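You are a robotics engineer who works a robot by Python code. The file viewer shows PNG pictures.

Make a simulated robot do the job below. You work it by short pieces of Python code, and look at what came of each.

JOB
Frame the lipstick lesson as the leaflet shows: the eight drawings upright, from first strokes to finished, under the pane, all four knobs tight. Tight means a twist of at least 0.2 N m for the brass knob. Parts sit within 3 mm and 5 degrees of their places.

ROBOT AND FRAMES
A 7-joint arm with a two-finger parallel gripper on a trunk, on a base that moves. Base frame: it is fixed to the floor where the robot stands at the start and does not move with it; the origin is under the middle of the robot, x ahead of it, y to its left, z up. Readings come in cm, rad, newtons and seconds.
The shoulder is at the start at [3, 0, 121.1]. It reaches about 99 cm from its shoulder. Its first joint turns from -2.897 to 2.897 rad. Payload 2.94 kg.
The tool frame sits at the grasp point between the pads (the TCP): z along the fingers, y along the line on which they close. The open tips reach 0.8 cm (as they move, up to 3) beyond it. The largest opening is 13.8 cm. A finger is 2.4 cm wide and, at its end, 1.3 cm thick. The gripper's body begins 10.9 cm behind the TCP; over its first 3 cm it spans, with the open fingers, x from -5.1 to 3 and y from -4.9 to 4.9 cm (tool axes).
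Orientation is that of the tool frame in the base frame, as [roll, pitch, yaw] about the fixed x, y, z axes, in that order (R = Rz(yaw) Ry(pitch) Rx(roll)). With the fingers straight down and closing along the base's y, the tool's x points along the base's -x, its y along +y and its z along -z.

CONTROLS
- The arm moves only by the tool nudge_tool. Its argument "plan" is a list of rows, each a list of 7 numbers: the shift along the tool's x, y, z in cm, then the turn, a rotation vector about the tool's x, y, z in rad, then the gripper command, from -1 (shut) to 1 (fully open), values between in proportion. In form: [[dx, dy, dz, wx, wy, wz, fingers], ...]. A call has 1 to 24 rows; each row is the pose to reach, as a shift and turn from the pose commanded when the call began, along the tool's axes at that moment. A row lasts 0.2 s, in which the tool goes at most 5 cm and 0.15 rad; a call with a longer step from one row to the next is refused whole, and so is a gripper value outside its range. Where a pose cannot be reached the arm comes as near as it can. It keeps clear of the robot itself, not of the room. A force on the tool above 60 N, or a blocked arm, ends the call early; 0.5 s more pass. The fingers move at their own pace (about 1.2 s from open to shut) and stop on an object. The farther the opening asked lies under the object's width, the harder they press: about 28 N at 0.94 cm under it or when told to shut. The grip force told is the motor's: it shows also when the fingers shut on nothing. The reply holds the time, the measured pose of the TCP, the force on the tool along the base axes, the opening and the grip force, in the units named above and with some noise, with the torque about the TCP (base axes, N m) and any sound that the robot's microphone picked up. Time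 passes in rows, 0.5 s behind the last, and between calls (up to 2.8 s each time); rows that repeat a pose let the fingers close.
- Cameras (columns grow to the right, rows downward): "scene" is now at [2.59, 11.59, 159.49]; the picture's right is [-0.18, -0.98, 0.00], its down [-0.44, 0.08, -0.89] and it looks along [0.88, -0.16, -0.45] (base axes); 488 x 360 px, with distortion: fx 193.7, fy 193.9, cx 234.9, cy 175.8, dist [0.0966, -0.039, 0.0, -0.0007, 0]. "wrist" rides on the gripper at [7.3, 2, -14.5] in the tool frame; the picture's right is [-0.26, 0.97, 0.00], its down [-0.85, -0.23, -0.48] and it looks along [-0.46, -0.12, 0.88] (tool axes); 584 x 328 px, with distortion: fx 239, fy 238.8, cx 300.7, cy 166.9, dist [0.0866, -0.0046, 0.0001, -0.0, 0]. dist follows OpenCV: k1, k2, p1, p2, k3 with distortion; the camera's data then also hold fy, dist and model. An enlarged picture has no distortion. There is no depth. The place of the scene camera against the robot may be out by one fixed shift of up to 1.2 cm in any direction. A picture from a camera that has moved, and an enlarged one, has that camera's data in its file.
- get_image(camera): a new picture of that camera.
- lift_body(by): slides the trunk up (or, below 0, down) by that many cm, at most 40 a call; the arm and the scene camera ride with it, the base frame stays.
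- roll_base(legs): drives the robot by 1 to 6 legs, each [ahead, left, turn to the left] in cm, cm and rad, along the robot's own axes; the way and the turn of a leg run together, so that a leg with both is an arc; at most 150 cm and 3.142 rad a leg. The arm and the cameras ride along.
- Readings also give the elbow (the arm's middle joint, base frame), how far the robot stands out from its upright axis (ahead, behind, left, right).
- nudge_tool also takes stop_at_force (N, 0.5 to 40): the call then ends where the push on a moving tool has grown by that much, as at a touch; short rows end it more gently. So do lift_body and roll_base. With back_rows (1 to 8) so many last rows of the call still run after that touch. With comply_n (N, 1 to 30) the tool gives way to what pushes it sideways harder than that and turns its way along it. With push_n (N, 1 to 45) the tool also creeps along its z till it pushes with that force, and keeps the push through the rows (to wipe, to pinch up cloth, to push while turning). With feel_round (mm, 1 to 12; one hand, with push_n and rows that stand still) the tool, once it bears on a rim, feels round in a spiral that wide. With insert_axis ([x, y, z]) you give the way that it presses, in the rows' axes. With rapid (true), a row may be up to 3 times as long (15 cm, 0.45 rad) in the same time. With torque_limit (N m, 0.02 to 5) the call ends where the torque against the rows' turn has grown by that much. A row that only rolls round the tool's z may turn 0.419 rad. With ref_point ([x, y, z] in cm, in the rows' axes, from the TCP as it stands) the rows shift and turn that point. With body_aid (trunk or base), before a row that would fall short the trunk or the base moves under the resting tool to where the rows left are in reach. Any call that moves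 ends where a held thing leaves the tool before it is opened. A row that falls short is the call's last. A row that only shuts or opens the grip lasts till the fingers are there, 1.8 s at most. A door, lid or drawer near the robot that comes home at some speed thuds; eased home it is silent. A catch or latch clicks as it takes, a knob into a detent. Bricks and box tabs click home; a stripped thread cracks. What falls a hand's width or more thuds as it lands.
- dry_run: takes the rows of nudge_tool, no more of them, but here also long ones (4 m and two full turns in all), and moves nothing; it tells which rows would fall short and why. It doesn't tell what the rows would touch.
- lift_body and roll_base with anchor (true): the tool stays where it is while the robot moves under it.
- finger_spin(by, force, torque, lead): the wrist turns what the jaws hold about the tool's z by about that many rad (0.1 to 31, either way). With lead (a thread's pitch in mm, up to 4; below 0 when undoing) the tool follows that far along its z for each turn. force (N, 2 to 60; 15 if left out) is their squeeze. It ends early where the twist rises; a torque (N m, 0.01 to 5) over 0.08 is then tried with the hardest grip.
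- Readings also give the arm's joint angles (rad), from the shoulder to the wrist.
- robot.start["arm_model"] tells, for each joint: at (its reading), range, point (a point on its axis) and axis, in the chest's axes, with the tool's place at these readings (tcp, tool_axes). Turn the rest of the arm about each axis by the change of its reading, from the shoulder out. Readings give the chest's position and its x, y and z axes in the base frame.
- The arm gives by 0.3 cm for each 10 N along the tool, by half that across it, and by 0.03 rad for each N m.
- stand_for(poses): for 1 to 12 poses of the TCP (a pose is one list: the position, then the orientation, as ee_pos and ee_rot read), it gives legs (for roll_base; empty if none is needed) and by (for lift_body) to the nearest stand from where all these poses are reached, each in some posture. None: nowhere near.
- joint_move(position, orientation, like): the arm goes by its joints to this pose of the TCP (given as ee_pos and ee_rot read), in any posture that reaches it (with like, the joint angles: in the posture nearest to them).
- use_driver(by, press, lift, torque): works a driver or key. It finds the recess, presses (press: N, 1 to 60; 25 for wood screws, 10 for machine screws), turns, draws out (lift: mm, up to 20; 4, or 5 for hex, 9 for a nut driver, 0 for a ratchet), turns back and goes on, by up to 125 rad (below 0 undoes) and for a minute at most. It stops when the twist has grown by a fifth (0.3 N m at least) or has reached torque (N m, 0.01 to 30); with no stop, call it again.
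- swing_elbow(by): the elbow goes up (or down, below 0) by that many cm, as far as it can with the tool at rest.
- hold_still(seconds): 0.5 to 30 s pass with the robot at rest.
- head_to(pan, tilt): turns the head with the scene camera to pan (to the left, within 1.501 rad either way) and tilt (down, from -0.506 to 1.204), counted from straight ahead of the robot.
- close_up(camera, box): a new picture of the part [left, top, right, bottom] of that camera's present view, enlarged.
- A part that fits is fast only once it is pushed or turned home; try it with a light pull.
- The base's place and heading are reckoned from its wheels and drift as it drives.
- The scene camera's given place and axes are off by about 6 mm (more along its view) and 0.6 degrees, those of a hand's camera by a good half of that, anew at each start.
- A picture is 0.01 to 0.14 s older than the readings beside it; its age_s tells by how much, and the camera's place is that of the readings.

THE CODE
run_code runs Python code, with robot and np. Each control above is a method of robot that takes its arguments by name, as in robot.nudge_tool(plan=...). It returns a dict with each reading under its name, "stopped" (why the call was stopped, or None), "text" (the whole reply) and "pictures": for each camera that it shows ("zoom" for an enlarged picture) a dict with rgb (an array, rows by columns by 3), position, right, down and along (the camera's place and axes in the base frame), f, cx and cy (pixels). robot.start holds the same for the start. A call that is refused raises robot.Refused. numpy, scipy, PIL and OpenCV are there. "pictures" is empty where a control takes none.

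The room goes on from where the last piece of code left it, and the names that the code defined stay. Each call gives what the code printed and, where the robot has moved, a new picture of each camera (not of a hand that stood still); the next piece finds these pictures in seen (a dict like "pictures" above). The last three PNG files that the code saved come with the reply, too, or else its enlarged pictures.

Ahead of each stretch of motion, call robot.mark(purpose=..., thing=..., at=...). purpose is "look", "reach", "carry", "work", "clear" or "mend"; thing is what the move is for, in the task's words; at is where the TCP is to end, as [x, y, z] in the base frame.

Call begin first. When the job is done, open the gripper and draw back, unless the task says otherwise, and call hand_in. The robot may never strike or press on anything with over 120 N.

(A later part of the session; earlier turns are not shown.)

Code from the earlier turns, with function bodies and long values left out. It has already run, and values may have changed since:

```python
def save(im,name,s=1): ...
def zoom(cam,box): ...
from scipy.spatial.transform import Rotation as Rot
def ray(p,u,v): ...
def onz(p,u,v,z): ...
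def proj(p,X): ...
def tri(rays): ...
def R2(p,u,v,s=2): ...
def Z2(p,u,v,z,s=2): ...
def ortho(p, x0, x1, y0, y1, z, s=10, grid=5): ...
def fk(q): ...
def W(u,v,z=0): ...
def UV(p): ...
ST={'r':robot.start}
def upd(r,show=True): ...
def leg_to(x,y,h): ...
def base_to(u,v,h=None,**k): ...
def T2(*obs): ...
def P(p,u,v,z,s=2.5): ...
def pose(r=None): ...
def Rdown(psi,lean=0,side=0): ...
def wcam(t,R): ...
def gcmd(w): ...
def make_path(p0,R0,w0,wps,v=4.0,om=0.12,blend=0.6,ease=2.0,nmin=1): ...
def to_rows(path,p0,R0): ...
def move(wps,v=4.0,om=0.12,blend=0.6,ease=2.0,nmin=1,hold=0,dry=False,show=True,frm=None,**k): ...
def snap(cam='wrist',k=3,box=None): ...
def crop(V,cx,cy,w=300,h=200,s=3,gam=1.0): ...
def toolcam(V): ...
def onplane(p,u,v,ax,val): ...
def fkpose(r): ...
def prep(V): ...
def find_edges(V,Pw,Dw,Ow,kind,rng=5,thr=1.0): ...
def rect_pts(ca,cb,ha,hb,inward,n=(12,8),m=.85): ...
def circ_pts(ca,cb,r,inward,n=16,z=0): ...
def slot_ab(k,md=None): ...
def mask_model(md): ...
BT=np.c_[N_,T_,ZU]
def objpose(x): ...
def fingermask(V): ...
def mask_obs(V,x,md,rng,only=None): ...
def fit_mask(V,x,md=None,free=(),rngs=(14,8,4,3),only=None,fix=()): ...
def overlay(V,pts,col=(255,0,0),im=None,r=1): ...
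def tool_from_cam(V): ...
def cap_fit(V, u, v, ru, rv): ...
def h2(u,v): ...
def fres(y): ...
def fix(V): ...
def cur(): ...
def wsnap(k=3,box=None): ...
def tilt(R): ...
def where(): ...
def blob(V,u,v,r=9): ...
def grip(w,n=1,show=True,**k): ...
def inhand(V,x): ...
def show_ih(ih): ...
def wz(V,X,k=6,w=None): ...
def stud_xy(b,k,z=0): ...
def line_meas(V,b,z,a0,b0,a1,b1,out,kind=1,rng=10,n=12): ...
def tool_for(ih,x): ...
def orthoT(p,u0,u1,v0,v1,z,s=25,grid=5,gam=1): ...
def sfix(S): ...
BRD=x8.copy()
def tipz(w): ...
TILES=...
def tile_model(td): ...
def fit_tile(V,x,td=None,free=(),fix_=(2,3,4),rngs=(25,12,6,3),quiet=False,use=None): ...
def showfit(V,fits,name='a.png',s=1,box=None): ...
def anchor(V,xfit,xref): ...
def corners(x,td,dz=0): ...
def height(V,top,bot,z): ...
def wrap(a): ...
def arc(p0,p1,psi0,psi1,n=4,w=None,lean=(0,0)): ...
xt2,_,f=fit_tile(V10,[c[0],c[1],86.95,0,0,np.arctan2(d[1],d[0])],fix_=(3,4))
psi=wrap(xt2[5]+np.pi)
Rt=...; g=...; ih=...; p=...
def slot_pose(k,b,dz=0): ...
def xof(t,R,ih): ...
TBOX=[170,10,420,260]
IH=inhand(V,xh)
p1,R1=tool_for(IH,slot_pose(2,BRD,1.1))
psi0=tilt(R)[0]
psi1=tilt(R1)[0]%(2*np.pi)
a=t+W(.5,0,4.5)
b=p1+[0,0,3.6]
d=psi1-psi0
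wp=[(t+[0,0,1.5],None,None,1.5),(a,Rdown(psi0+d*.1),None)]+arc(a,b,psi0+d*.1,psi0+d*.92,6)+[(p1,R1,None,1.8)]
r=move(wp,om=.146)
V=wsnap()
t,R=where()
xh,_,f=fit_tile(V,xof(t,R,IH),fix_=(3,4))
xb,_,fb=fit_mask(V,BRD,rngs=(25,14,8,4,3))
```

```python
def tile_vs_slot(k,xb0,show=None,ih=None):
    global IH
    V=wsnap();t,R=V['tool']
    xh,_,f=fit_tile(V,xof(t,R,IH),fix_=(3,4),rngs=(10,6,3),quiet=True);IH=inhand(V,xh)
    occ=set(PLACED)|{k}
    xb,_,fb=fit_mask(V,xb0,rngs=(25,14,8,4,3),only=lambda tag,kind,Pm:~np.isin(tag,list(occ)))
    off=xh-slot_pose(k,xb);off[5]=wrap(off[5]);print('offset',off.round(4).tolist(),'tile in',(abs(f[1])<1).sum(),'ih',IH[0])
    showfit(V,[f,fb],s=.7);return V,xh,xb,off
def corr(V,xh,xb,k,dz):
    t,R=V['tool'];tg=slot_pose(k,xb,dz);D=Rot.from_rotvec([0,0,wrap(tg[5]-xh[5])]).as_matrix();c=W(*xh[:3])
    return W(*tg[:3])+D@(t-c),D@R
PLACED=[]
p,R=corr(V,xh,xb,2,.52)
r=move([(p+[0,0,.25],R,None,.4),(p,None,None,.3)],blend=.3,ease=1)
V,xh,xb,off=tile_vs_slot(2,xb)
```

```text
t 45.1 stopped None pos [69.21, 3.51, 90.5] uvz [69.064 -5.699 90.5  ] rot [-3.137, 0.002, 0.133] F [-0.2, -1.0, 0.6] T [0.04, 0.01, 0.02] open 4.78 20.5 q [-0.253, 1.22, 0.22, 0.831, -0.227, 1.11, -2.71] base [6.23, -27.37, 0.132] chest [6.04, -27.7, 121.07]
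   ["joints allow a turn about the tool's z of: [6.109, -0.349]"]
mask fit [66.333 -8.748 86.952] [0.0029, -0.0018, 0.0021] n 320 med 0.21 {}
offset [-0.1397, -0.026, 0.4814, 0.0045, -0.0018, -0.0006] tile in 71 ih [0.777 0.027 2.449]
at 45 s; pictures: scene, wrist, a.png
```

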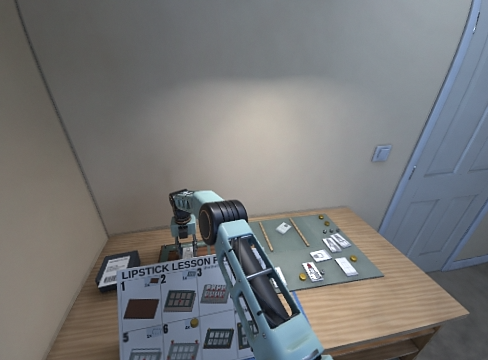

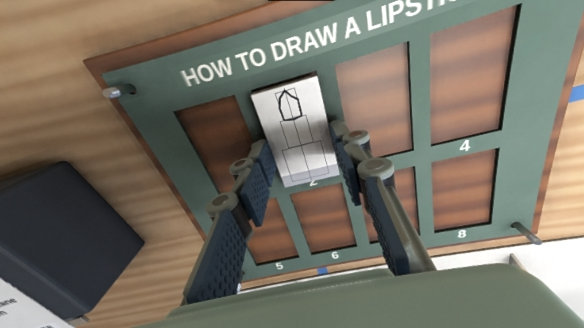

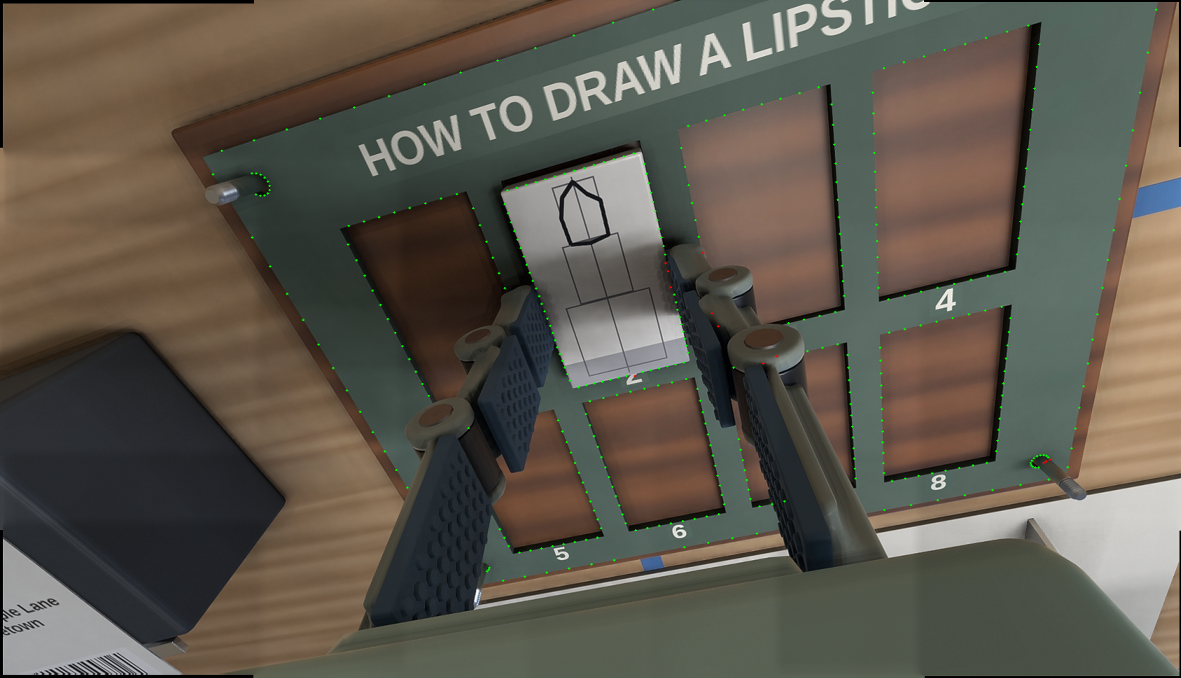

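```python
p,R=corr(V,xh,xb,2,.45)
r=move([(p,R,None,.15),(p-[0,0,.6],None,None,.25)],blend=.2,ease=1,stop_at_force=4)
V,xh,xb,off=tile_vs_slot(2,xb)
```

```text
t 46.3 stopped None pos [69.47, 3.5, 90.04] uvz [69.321 -5.743 90.04 ] rot [-3.137, 0.002, 0.133] F [-0.4, -0.5, 3.4] T [-0.13, 0.02, -0.01] open 4.78 20.5 q [-0.253, 1.236, 0.22, 0.812, -0.229, 1.114, -2.712] base [6.23, -27.37, 0.132] chest [6.01, -27.72, 121.08]
   ["joints allow a turn about the tool's z of: [6.109, -0.349]"]
mask fit [66.222 -8.727 87.023] [0.0011, -0.0011, 0.0014] n 324 med 0.21 {}
offset [0.0386, -0.0553, 0.0819, 0.0025, -0.0013, -0.001] tile in 70 ih [0.78  0.027 2.446]
at 46 s; pictures: scene, wrist, a.png
```

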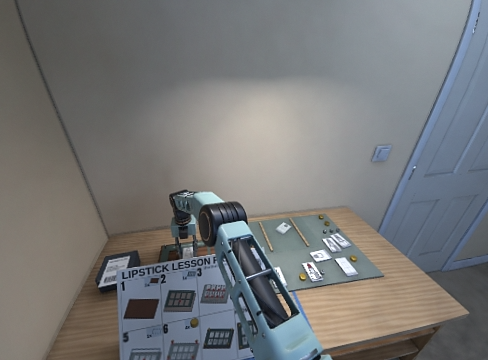

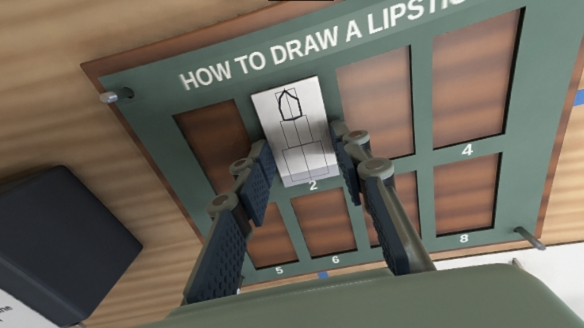

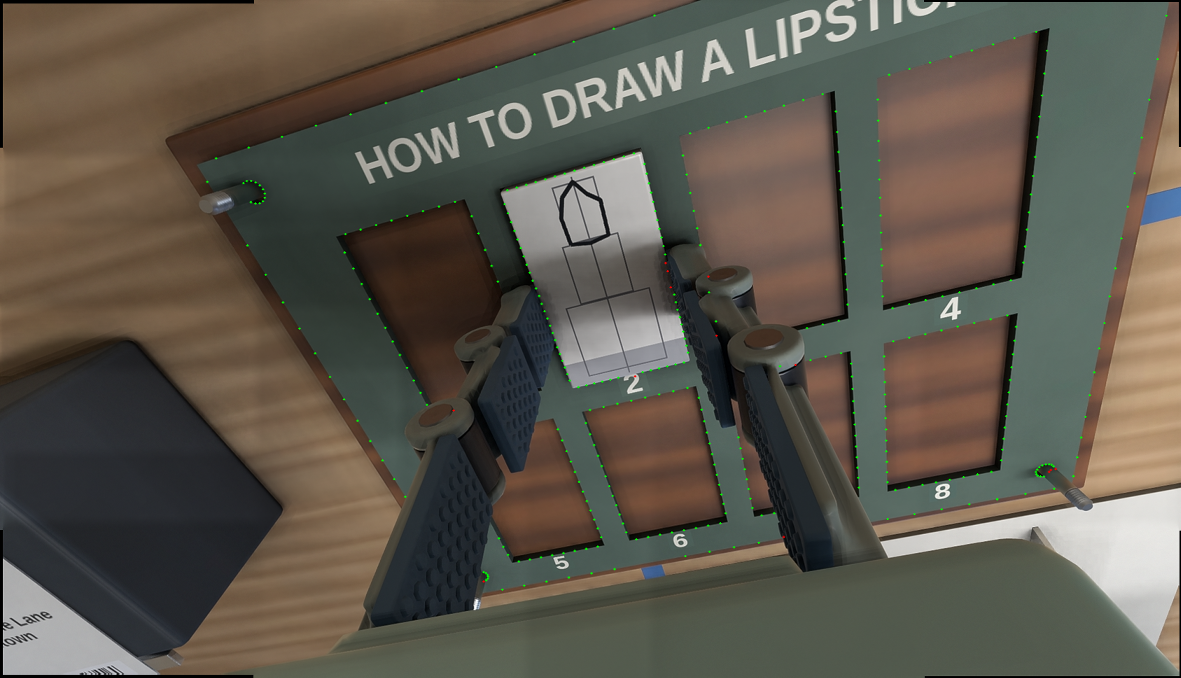

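```python
def slot_pose(k,b,dz=0):
    p,R=objpose([b[0],b[1],b[2],0,0,b[5]]);a,bb=slot_ab(k)
    q=UV(p+R@np.array([a,bb,0]));return np.array([q[0],q[1],q[2]+.58+dz,0,0,b[5]])
PLACED.append(2);BRD=np.array([66.0,-8.77,87.03,0,0,.002])
t,R=cur();u,v,z=UV(t)
robot.mark(purpose='clear',thing='drawing 2',at=(t+[0,0,4]).tolist())
r=move([(t,None,5.6)],nmin=2,show=False)
robot.mark(purpose='reach',thing='drawing 5',at=W(53.35,-41.6,89).tolist())
r=move([(t+[0,0,2],None,5.6,1.8),(W(u-1,v-2,95),Rdown(np.pi-.15),6.2),(W(64,-25,95.5),Rdown(2.4),8),(W(59,-39,95),Rdown(1.85),9.2),(W(53.35,-41.65,93),Rdown(np.pi/2+.007),9.2),(W(53.35,-41.65,91.2),None,9.2,1.5)],om=.14)
def see_tile(k,x0=None,box=TBOX,show=True):
    V=wsnap(box=box)
    x0=[TILES[k][0],TILES[k][1]-.3,86.93,0,0,TILES[k][2]] if x0 is None else x0
    x,_,f=fit_tile(V,x0,fix_=(2,3,4),rngs=(30,15),quiet=True)
    x,_,f=fit_tile(V,x,fix_=(3,4),rngs=(10,6,3))
    if show: showfit(V,[f])
    return V,x,(abs(f[1])<1).sum()
V,xt,n=see_tile(5);print(inhand(V,xt)[0],r['elbow'])
```

```text
t 50.6 stopped None pos [58.57, -34.12, 91.25] uvz [ 53.528 -41.586  91.25 ] rot [3.14, 0.002, -1.426] F [0.1, 0.7, -0.7] T [0.0, 0.0, -0.01] open 9.17 0.1 q [0.182, 0.749, -0.117, 1.78, 0.138, 0.621, -1.965] base [6.23, -27.37, 0.132] chest [6.05, -27.7, 121.02]
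   ["joints allow a turn about the tool's z of: [5.76, -1.92]"]
tile fit [ 53.231 -41.858  87.028] [0.0, 0.0, 0.0045] n 76 med 0.11 in 76 {}
[0.022 0.19  4.373] [36.14, -29.24, 145.0]
at 51 s; pictures: scene, wrist, a.png
```

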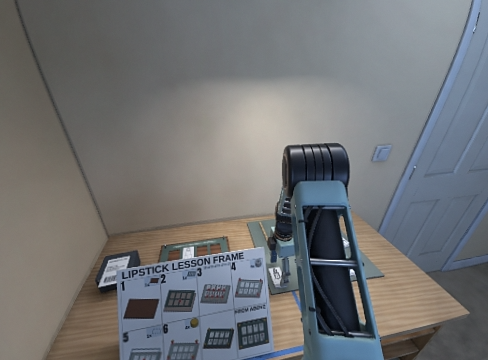

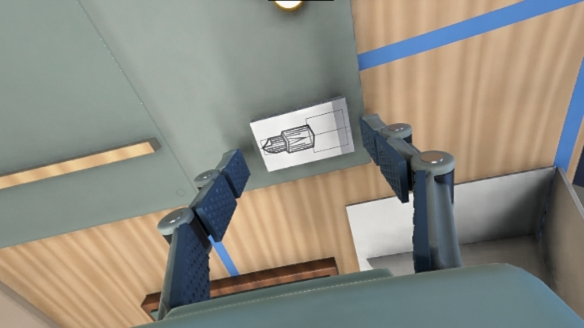

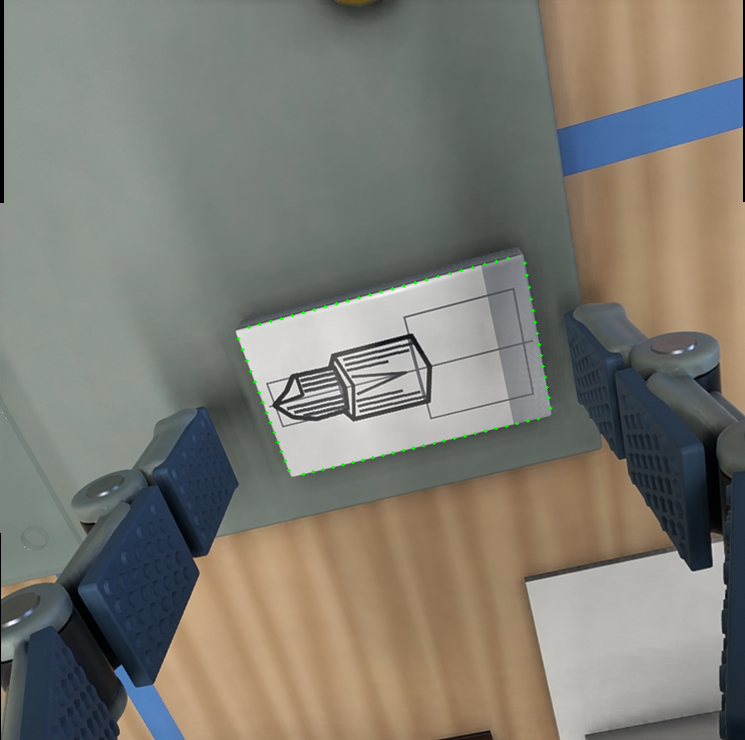

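```python
def pick(k,xt,rel=np.pi/2,wpre=9.0,depth=.5,off=(0,0),wd=7.865):
    global IH
    p,Rt=objpose(xt);psi=xt[5]+rel
    g=p+Rt[:,0]*off[0]+Rt[:,1]*off[1]+[0,0,tipz(wd)-depth];t,R=cur()
    r=move([(g+[0,0,min(1.0,(t-g)[2]*.6)],Rdown(psi),None,1.0),(g,None,None,.6)],stop_at_force=5,ease=1,blend=.3,show=False)
    V,x,n=see_tile(k,xt);ih=inhand(V,x);print('before shutting',ih[0],r['stopped'])
    if r['stopped'] or n<45 or abs(ih[0][1])>.5 or ih[0][2]>tipz(wd)-.25: print('NOT GRIPPED');return False
    r=grip(wd-.65,show=False)
    V,x,n=see_tile(k,x);IH=inhand(V,x);print('held',IH[0],r['opening'],r['gripper_force'])
    return r['gripper_force']>10 and n>45
def carry(k,via=(),dz=.8,psi_via=None):
    t,R=cur();p1,R1=tool_for(IH,slot_pose(k,BRD,dz));robot.mark(purpose='carry',thing='drawing %d'%k,at=(p1-[0,0,dz]).tolist())
    pts_=[t+[0,0,5.5]]+[np.array(q) for q in via]+[p1+[0,0,4.2]]
    L=np.r_[0,np.cumsum([np.linalg.norm(a-b) for a,b in zip(pts_[1:],pts_[:-1])])];L=.06+.88*L/L[-1]
    rv=Rot.from_matrix(R1@R.T).as_rotvec()
    if psi_via is not None and rv[2]*psi_via<0: rv=rv*(1-2*np.pi/np.linalg.norm(rv))
    wp=[(t+[0,0,1.5],None,None,1.5)]+[(q,Rot.from_rotvec(rv*s_).as_matrix()@R,None) for q,s_ in zip(pts_,L)]+[(p1+[0,0,1.5],R1,None,2.5),(p1,R1,None,1.2)]
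    return move(wp,v=4.6,om=.145)
def place(k):
    global BRD
    V,xh,xb,off=tile_vs_slot(k,BRD)
    for i in range(3):
        if abs(off[0])<.045 and abs(off[1])<.06 and abs(off[5])<.006: break
        if max(abs(off[0]),abs(off[1]))>1: print('FAR OFF');return False
        p,R=corr(V,xh,xb,k,max(.5,off[2]-.25) if i==0 else max(.44,off[2]-.06))
        r=move([(p,R,None,.25)],ease=1,show=False,stop_at_force=4)
        V,xh,xb,off=tile_vs_slot(k,xb)
        if abs(off[0])<.07 and abs(off[1])<.08: break
    p,R=corr(V,xh,xb,k,max(.42,off[2]-.15))
    r=move([(p,R,None,.2),(p-[0,0,max(.42,off[2]-.15)+.13],None,None,.25)],blend=.2,ease=1,stop_at_force=4)
    V,xh,xb,off=tile_vs_slot(k,xb)
    BRD=.5*BRD+.5*np.r_[xb[:3],0,0,xb[5]]
    ST['last']=(V,xh,xb,off)
    if off[2]<.14: PLACED.append(k);return True
    print('NOT SEATED');return False
ok=pick(5,xt)
if ok:
    r=carry(5,via=[W(60,-38,95),W(62,-25,95)])
    V,xh,xb,off=tile_vs_slot(5,BRD)
```

```text
tile fit [ 53.371 -41.731  86.809] [0.0, 0.0, 0.0066] n 76 med 0.16 in 76 {}
before shutting [-0.015 -0.01   1.959] None
tile fit [ 53.337 -41.732  86.815] [0.0, 0.0, 0.0065] n 76 med 0.17 in 75 {}
held [-0.013  0.026  1.974] 8.0 16.6
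t 57.3 stopped None pos [59.81, 8.12, 90.47] uvz [60.359  0.117 90.47 ] rot [3.141, 0.003, -1.431] F [-0.4, 0.6, -0.8] T [-0.02, 0.02, 0.0] open 8.0 17.0 q [-0.553, 1.025, -0.129, 1.222, 0.145, 0.904, -1.183] base [6.23, -27.37, 0.132] chest [6.02, -27.69, 120.85]
   ["joints allow a turn about the tool's z of: [4.712, -2.269]"]
mask fit [65.767 -8.755 86.985] [-0.0021, -0.0022, 0.002] n 141 med 0.14 {}
offset [0.0549, -0.0765, 0.8792, -0.0007, 0.0008, 0.0052] tile in 74 ih [-0.013  0.027  1.968]
at 57 s; pictures: scene, wrist, a.png
```

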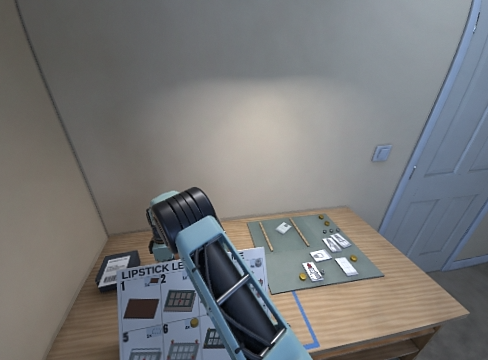

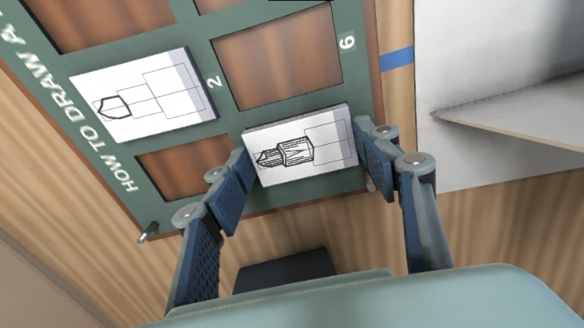

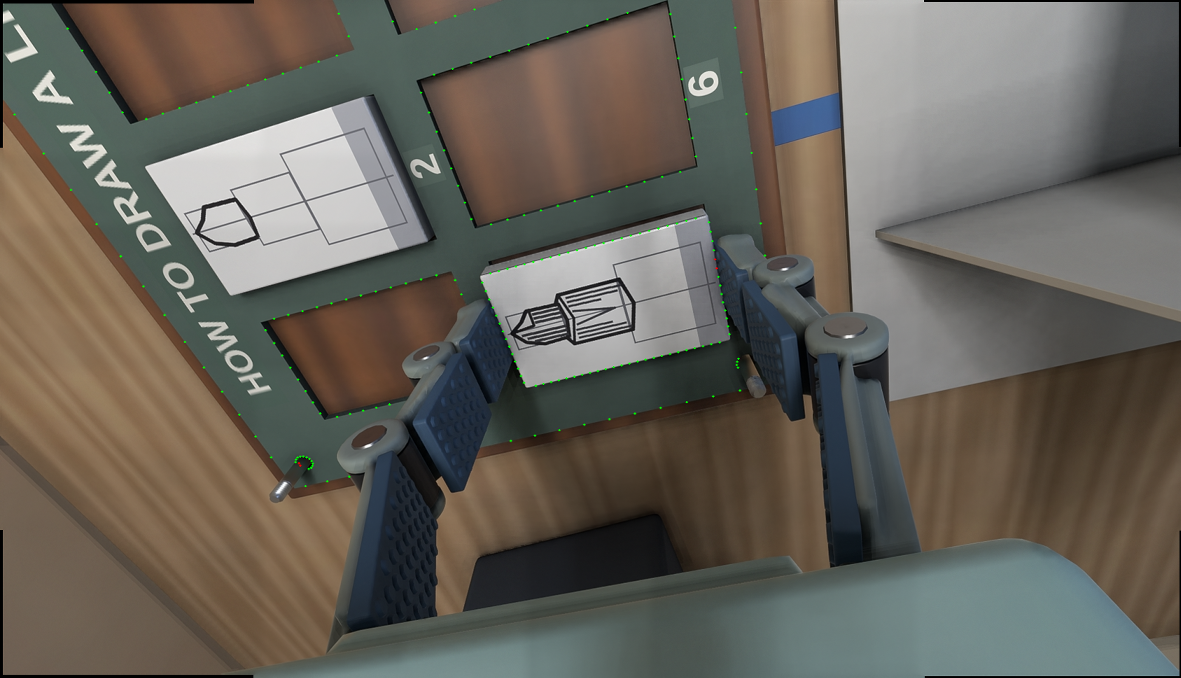

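```python
ok=place(5);print(ok)
```

```text
mask fit [65.767 -8.755 86.985] [-0.002, -0.0023, 0.002] n 141 med 0.13 {}
offset [0.0547, -0.0765, 0.8798, -0.0007, 0.0008, 0.0052] tile in 73 ih [-0.013  0.027  1.969]
mask fit [65.895 -8.905 87.128] [-0.0017, -0.0025, 0.001] n 145 med 0.14 {}
offset [-0.014, 0.0302, 0.6168, -0.0006, 0.0006, -0.0032] tile in 73 ih [-0.013  0.027  1.969]
t 59.5 stopped None pos [59.74, 8.35, 89.61] uvz [60.32   0.354 89.61 ] rot [-3.141, 0.002, -1.443] F [-0.4, -0.2, 2.2] T [0.0, -0.02, 0.0] open 8.0 16.3 q [-0.555, 1.04, -0.129, 1.222, 0.145, 0.888, -1.171] base [6.23, -27.38, 0.132] chest [5.99, -27.71, 120.85]
   ["joints allow a turn about the tool's z of: [4.712, -2.269]"]
mask fit [65.843 -8.777 87.154] [-0.0026, -0.0036, 0.0008] n 147 med 0.15 {}
offset [-0.0354, -0.0375, -0.0357, -0.0021, -0.0024, -0.004] tile in 75 ih [-0.013  0.027  1.971]
True
at 60 s; pictures: scene, wrist, a.png
```

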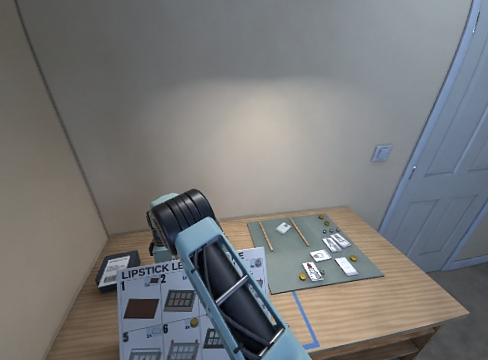

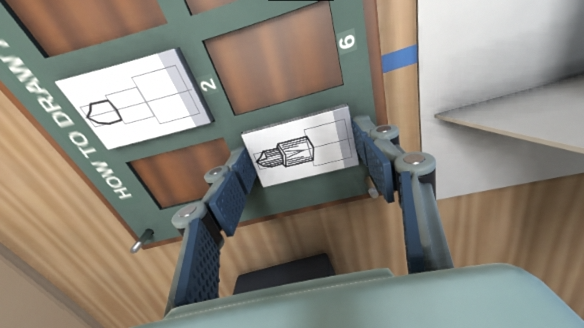

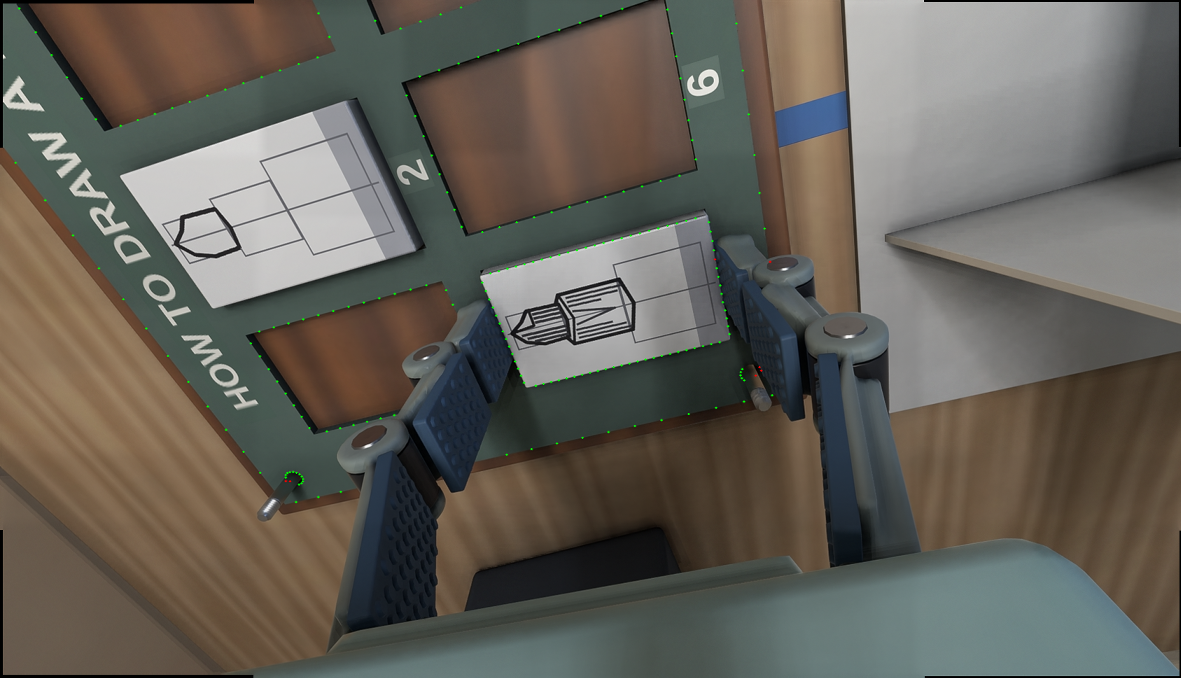

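```python
def release(k,w=8.4,shift=0.0):
    t,R=cur();robot.mark(purpose='clear',thing='drawing %d'%k,at=(t+[0,0,4]).tolist())
    ST['w']=w;return move([(t+W(shift,0,.03),None,w)],nmin=2,show=False)
def goto_tile(k,via=(),rel=np.pi/2,w=9.0,off=(0,0),dv=-.35,du=0,psi_via=None):
    u,v,yaw=TILES[k];g=W(u+du,v+dv,91.2)+objpose([0,0,0,0,0,yaw])[1]@np.array([*off,0]);R1=Rdown(yaw+rel)
    t,R=cur();robot.mark(purpose='reach',thing='drawing %d'%k,at=(g-[0,0,2.3]).tolist())
    pts_=[t+[0,0,5]]+[np.array(q) for q in via]+[g+[0,0,2.8]]
    L=np.r_[0,np.cumsum([np.linalg.norm(a-b) for a,b in zip(pts_[1:],pts_[:-1])])];L=.05+.9*L/L[-1]
    rv=Rot.from_matrix(R1@R.T).as_rotvec()
    if psi_via is not None and rv[2]*psi_via<0: rv=rv*(1-2*np.pi/np.linalg.norm(rv))
    wp=[(t+[0,0,1.6],None,None,1.6)]+[(q,Rot.from_rotvec(rv*s_).as_matrix()@R,None if i==0 else w) for i,(q,s_) in enumerate(zip(pts_,L))]+[(g,R1,w,1.8)]
    return move(wp,v=4.6,om=.145)
release(5,8.7)
r=goto_tile(1,via=[W(61,-36,95)],off=(0,-1))
V,xt,n=see_tile(1);print(inhand(V,xt)[0],r['elbow'])
```

```text
t 65.1 stopped None pos [62.77, -64.95, 91.05] uvz [ 53.603 -72.7    91.05 ] rot [-3.141, 0.0, -1.438] F [0.3, 0.7, -0.3] T [0.0, 0.02, 0.01] open 9.05 0.0 q [0.677, 1.126, -0.136, 0.997, 0.143, 1.028, -2.382] base [6.23, -27.37, 0.132] chest [6.08, -27.74, 121.02]
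   ["joints allow a turn about the tool's z of: [5.76, -0.873]"]
tile fit [ 53.638 -72.293  86.89 ] [0.0, 0.0, 0.0077] n 76 med 0.06 in 76 {}
[-0.544  0.214  4.186] [37.76, -45.33, 133.38]
at 65 s; pictures: scene, wrist, a.png
```

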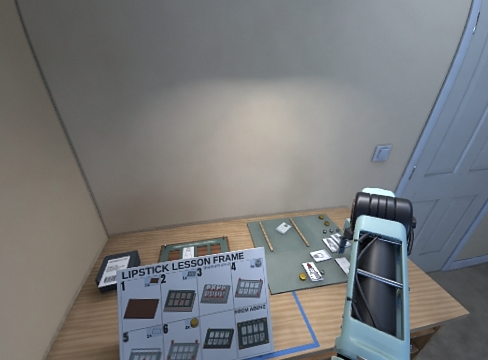

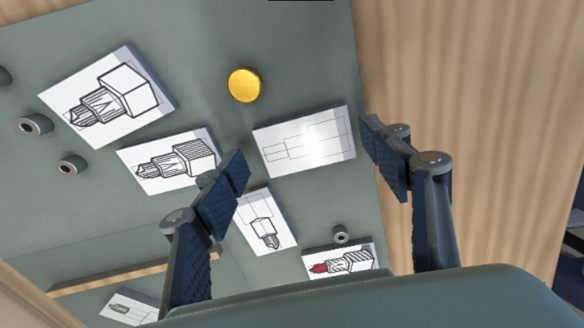

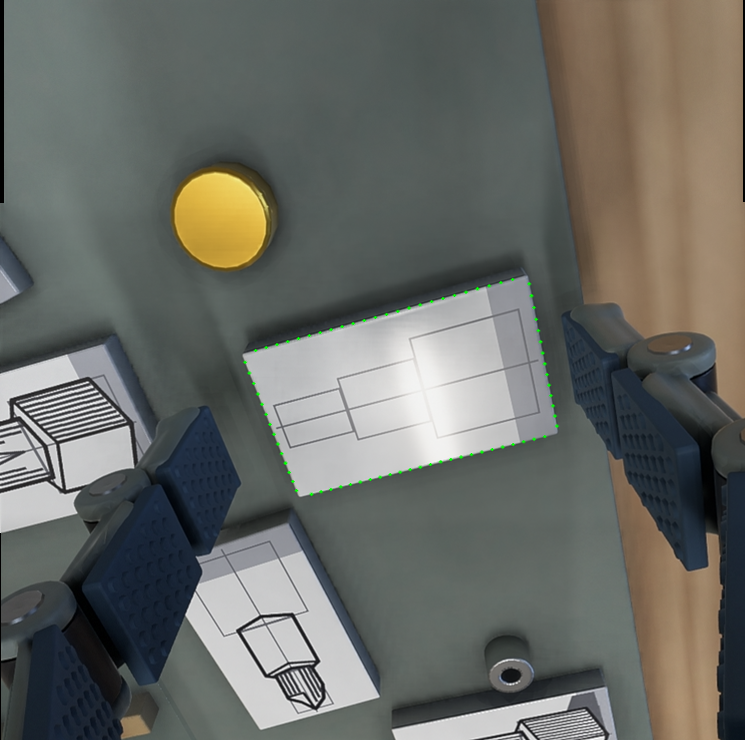

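```python
ok=pick(1,xt,off=(0,-.9),depth=.47)
if ok:
    p1,R1=tool_for(IH,slot_pose(1,BRD,0)+[.3,.3,0,0,0,0])
    d=move([(W(62,-40,95),None,None),(p1+[0,0,4],R1,None),(p1,R1,None)],dry=True)
    if 'every row is in reach' in d['text']:
        r=carry(1,via=[W(62,-40,95)],dz=.9)
        V,xh,xb,off=tile_vs_slot(1,BRD)
```

```text
tile fit [ 53.596 -72.202  86.839] [0.0, 0.0, 0.0069] n 76 med 0.14 in 76 {}
before shutting [-0.903 -0.095  2.025] None
tile fit [ 53.485 -72.174  86.883] [0.0, 0.0, 0.0098] n 76 med 0.14 in 73 {}
held [-0.905  0.017  2.151] 8.0 19.3
22 rows; every row is in reach
t 72.3 stopped None pos [69.53, 8.84, 90.76] uvz [70.088 -0.458 90.76 ] rot [-3.14, 0.006, -1.43] F [0.2, 0.1, -0.7] T [-0.02, -0.02, 0.05] open 8.0 16.7 q [-0.433, 1.367, -0.11, 0.506, 0.119, 1.269, -1.203] base [6.23, -27.37, 0.132] chest [6.1, -27.72, 120.99]
   ["joints allow a turn about the tool's z of: [4.363, -1.92]"]
mask fit [65.995 -8.945 87.038] [-0.0009, -0.0004, 0.0027] n 94 med 0.12 {}
offset [0.1843, 0.1179, 1.0179, 0.0065, -0.0001, -0.0047] tile in 71 ih [-0.895  0.022  2.131]
at 72 s; pictures: scene, wrist, a.png
```

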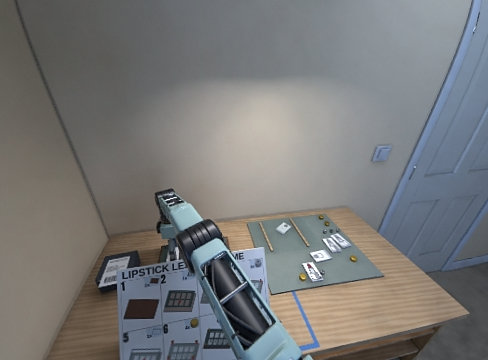

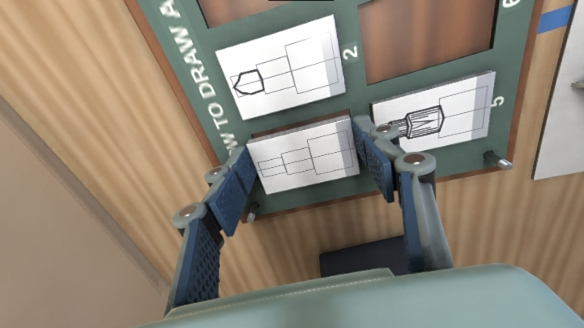

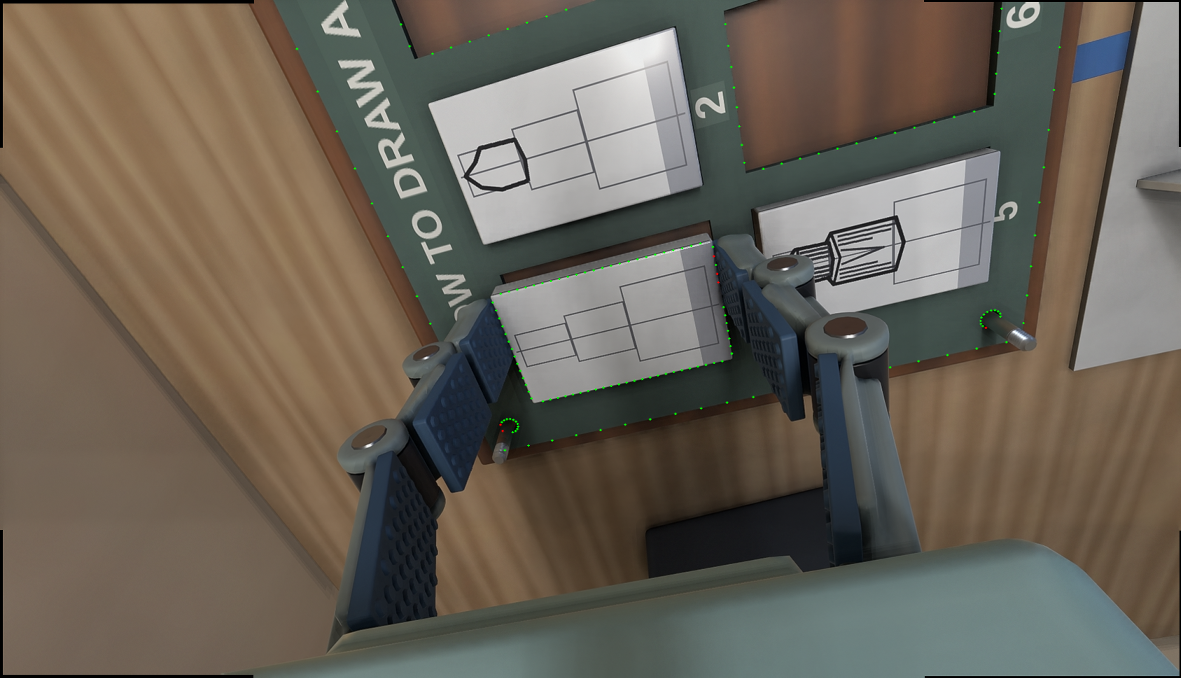

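```python
ok=place(1);print(ok)
```

```text
mask fit [65.995 -8.946 87.038] [-0.0008, -0.0004, 0.0026] n 95 med 0.13 {}
offset [0.1849, 0.1188, 1.0168, 0.0065, -0.0001, -0.0047] tile in 72 ih [-0.896  0.022  2.132]
mask fit [65.854 -8.827 87.012] [-0.0012, -0.0017, 0.0024] n 101 med 0.14 {}
offset [-0.086, -0.075, 0.8509, 0.0059, -0.0008, -0.0046] tile in 71 ih [-0.895  0.023  2.13 ]
mask fit [66.037 -8.904 87.02 ] [0.0006, -0.0008, 0.0031] n 102 med 0.13 {}
offset [-0.0157, -0.077, 0.7873, 0.0078, -0.0, 0.004] tile in 72 ih [-0.895  0.023  2.13 ]
t 75.4 stopped None pos [69.26, 8.69, 89.65] uvz [69.801 -0.571 89.65 ] rot [-3.14, 0.005, -1.42] F [-0.1, -0.6, 0.7] T [-0.02, 0.03, 0.01] open 8.0 17.4 q [-0.433, 1.372, -0.108, 0.527, 0.117, 1.243, -1.211] base [6.23, -27.37, 0.132] chest [6.08, -27.73, 120.99]
   ["joints allow a turn about the tool's z of: [4.363, -1.92]"]
mask fit [66.059 -8.843 87.04 ] [-0.0004, -0.0001, 0.0019] n 95 med 0.11 {}
offset [-0.0028, 0.0218, -0.0039, 0.0067, 0.0003, 0.004] tile in 70 ih [-0.894  0.024  2.132]
True
at 75 s; pictures: scene, wrist, a.png
```

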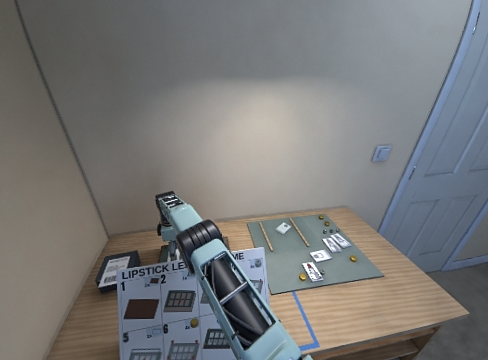

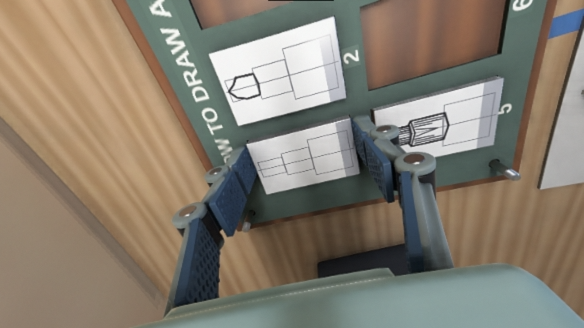

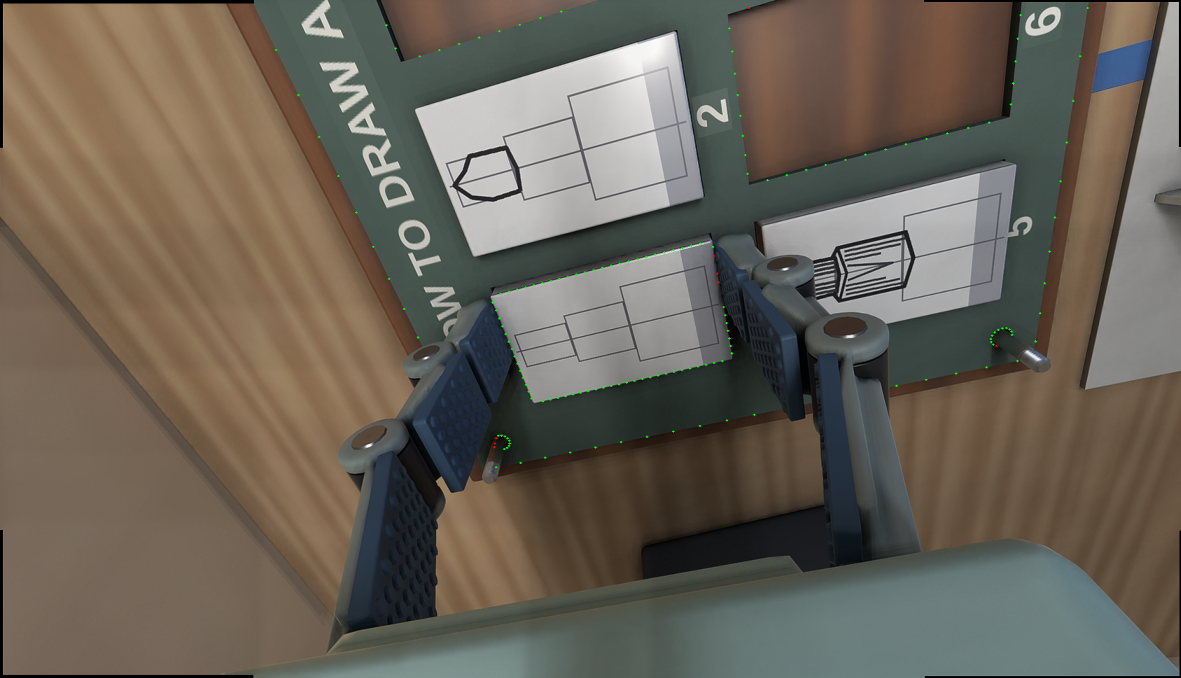

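```python
release(1,8.4,shift=.1)
r=goto_tile(8,via=[W(62,-38,95)])
V,xt,n=see_tile(8);print(inhand(V,xt)[0])
if n>60 and np.linalg.norm(inhand(V,xt)[0][:2])<1:
    ok=pick(8,xt,depth=.5)
    if ok:
        r=carry(8,via=[W(60,-40,95)])
        V,xh,xb,off=tile_vs_slot(8,BRD)
```

```text
t 80.3 stopped None pos [60.53, -49.06, 91.39] uvz [ 53.49  -56.654  91.39 ] rot [3.134, 0.003, -1.433] F [-1.0, -0.2, -0.4] T [0.0, 0.0, 0.03] open 8.91 0.0 q [0.443, 0.871, -0.127, 1.518, 0.138, 0.77, -2.204] base [6.23, -27.37, 0.132] chest [6.05, -27.61, 121.03]
   ["joints allow a turn about the tool's z of: [5.76, -1.571]"]
tile fit [ 53.373 -56.888  86.923] [0.0, 0.0, 0.008] n 76 med 0.07 in 76 {}
[0.3   0.251 4.452]
tile fit [ 53.357 -56.968  86.734] [0.0, 0.0, 0.0069] n 76 med 0.15 in 75 {}
before shutting [ 0.031 -0.009  1.982] None
tile fit [ 53.446 -57.118  86.986] [0.0, 0.0, 0.0057] n 76 med 0.17 in 73 {}
held [0.035 0.026 1.967] 8.02 18.7
t 86.0 stopped None pos [62.14, -9.55, 90.47] uvz [ 60.325 -17.706  90.47 ] rot [-3.139, 0.002, -1.433] F [0.4, 0.9, 0.2] T [0.03, 0.01, 0.0] open 8.02 16.8 q [-0.293, 0.885, -0.15, 1.524, 0.171, 0.745, -1.506] base [6.23, -27.37, 0.132] chest [6.05, -27.62, 120.99]
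   ["joints allow a turn about the tool's z of: [5.061, -2.269]"]
mask fit [65.909 -9.171 87.047] [-0.0017, -0.0019, 0.0024] n 198 med 0.23 {}
offset [0.0032, 0.486, 0.9449, 0.0062, 0.0001, 0.0015] tile in 73 ih [0.037 0.027 1.956]
at 86 s; pictures: scene, wrist, a.png
```

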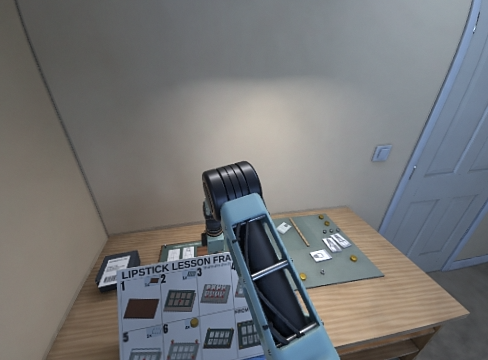

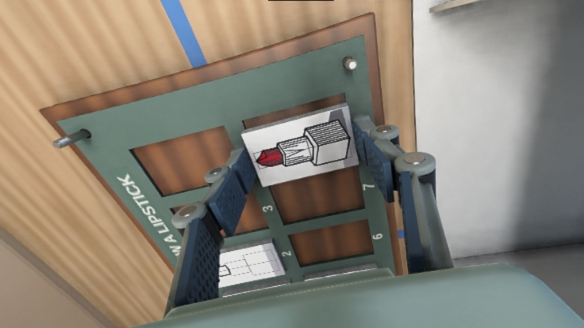

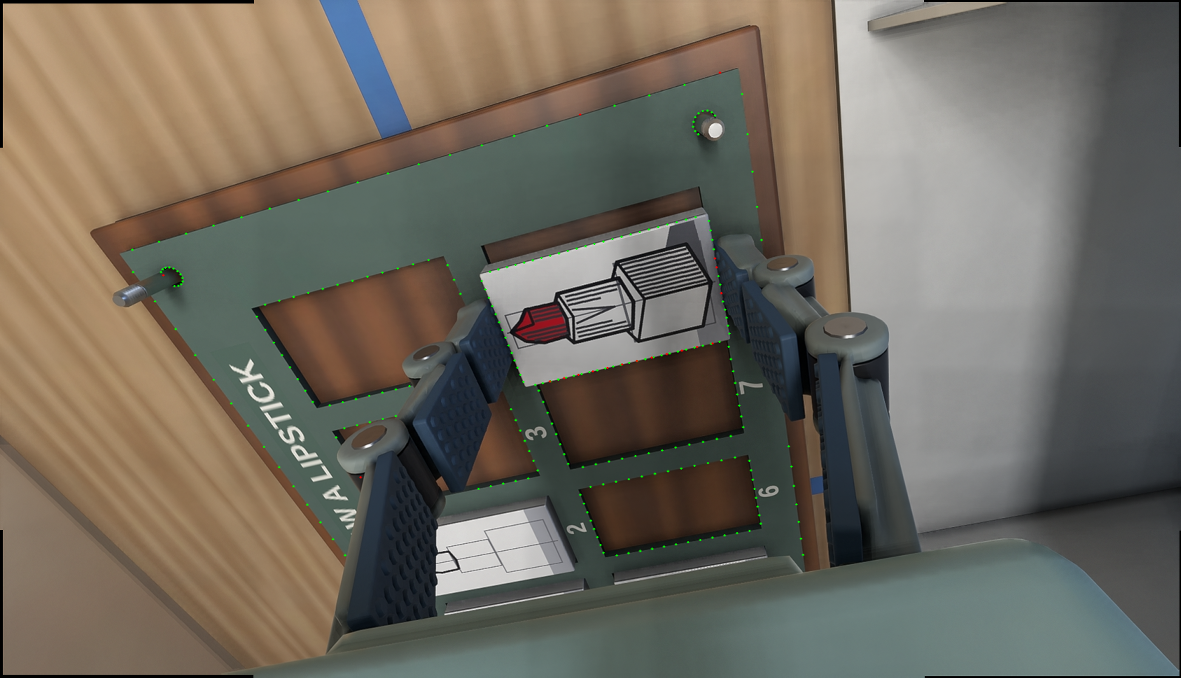

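```python
ok=place(8);print(ok)
```

```text
mask fit [65.909 -9.171 87.047] [-0.0017, -0.0019, 0.0024] n 200 med 0.24 {}
offset [0.0033, 0.4859, 0.9448, 0.0062, 0.0001, 0.0015] tile in 73 ih [0.036 0.027 1.956]
mask fit [65.997 -9.179 86.924] [-0.0023, -0.0015, 0.0006] n 196 med 0.22 {}
offset [-0.0194, -0.0733, 0.6956, 0.006, 0.0006, 0.0018] tile in 73 ih [0.037 0.027 1.956]
t 88.4 stopped None pos [62.26, -10.01, 89.64] uvz [ 60.383 -18.178  89.64 ] rot [-3.141, -0.003, -1.438] F [0.1, -0.6, 3.7] T [0.04, 0.07, -0.02] open 8.02 16.7 q [-0.286, 0.902, -0.148, 1.522, 0.169, 0.731, -1.504] base [6.23, -27.37, 0.132] chest [6.01, -27.62, 120.99]
   ["joints allow a turn about the tool's z of: [5.061, -2.269]"]
mask fit [65.873 -9.076 86.983] [-0.0015, -0.0002, 0.0025] n 201 med 0.21 {}
offset [0.0002, 0.0239, 0.0335, 0.0016, 0.0028, -0.0048] tile in 73 ih [0.039 0.027 1.953]
True
at 88 s; pictures: scene, wrist, a.png
```

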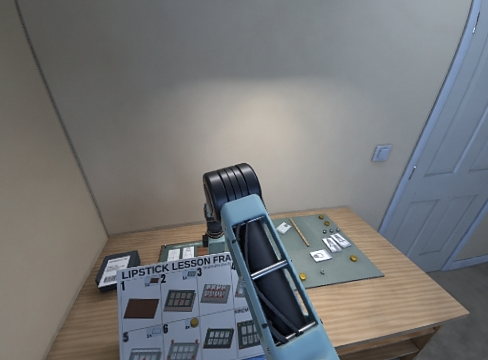

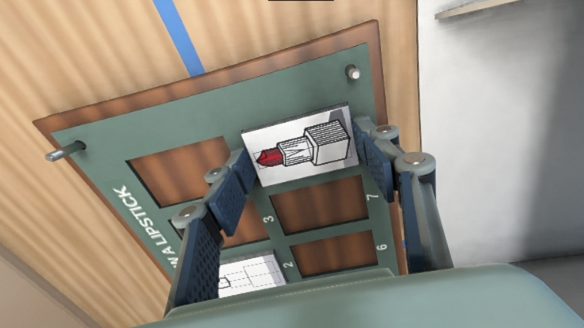

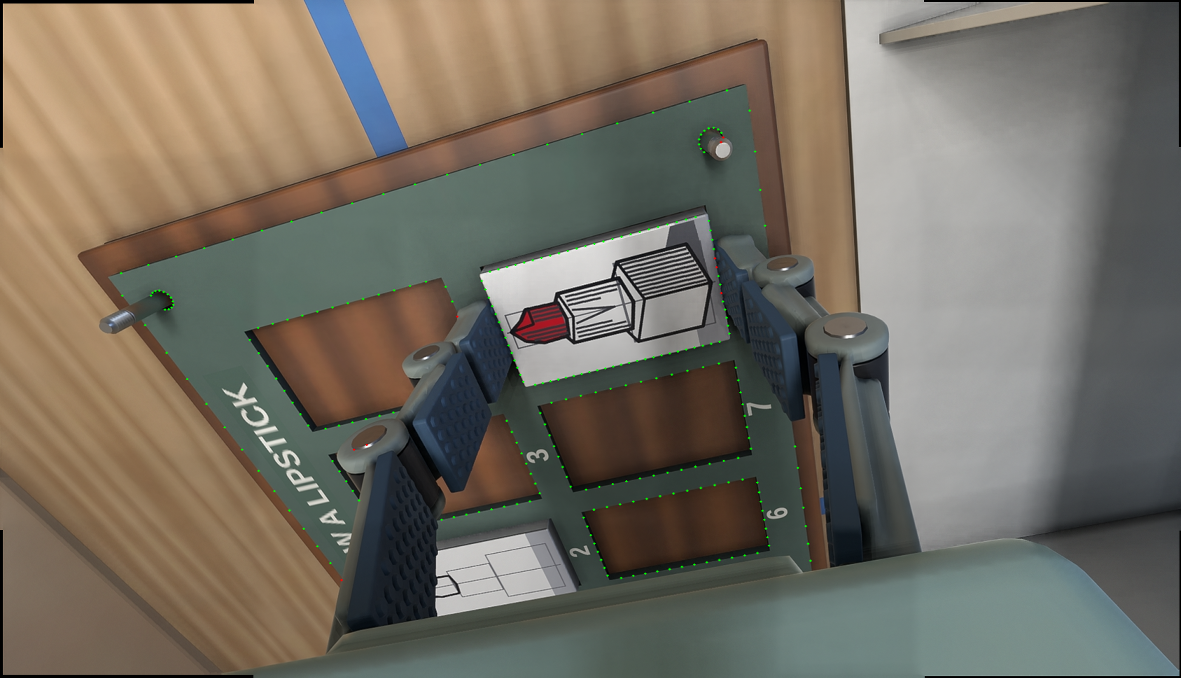

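```python
release(8,8.7)
t,R=cur()
r=move([(t+[0,0,2],None,None,1.6),(t+W(1.5,-2,5.5),None,9.0)],show=False)
robot.mark(purpose='reach',thing='drawing 7',at=W(64.85,-73.2,89).tolist())
r=base_to(3.2,-46.8)
g=W(64.85,-73.2,91.3)
r=move([(g+[0,0,2.8],Rdown(np.pi/2+.007),9.0),(g,None,9.0,1.8)],v=4.6)
V=wsnap();xt,_,f=fit_tile(V,[64.85,-73.2,86.93,0,0,.007],rngs=(30,15),quiet=True);xt,_,f=fit_tile(V,xt,fix_=(3,4),rngs=(10,6,3))
x6,_,f6=fit_tile(V,[66.9,-79.1,xt[2],0,0,.15],rngs=(30,15,6,3))
print(inhand(V,xt)[0]);showfit(V,[f,f6])
```

```text
t 93.2 stopped None pos [67.13, -30.28, 94.93] uvz [ 62.522 -38.915  94.93 ] rot [-3.14, -0.002, -1.433] F [0.1, -0.6, -0.6] T [0.01, 0.0, 0.01] open 8.92 0.1 q [-0.243, 0.827, -0.152, 1.478, 0.147, 0.845, -1.529] base [9.73, -46.47, 0.138] chest [9.38, -46.42, 121.02]
t 95.8 stopped None pos [73.79, -63.9, 91.53] uvz [ 64.665 -73.121  91.53 ] rot [3.139, 0.001, -1.434] F [0.8, 0.0, 0.4] T [-0.04, 0.0, 0.02] open 8.92 0.0 q [0.356, 1.07, -0.129, 1.096, 0.138, 0.986, -2.066] base [9.73, -46.5, 0.138] chest [9.39, -46.47, 121.03]
   ["joints allow a turn about the tool's z of: [5.411, -1.396]"]
tile fit [ 65.143 -73.443  86.933] [0.0, 0.0, 0.0096] n 76 med 0.1 in 71 {}
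tile fit [ 67.037 -79.252  86.933] [0.0, 0.0, 0.1865] n 76 med 0.3 in 76 {}
[ 0.022 -0.498  4.589]
at 96 s; pictures: scene, wrist, a.png
```

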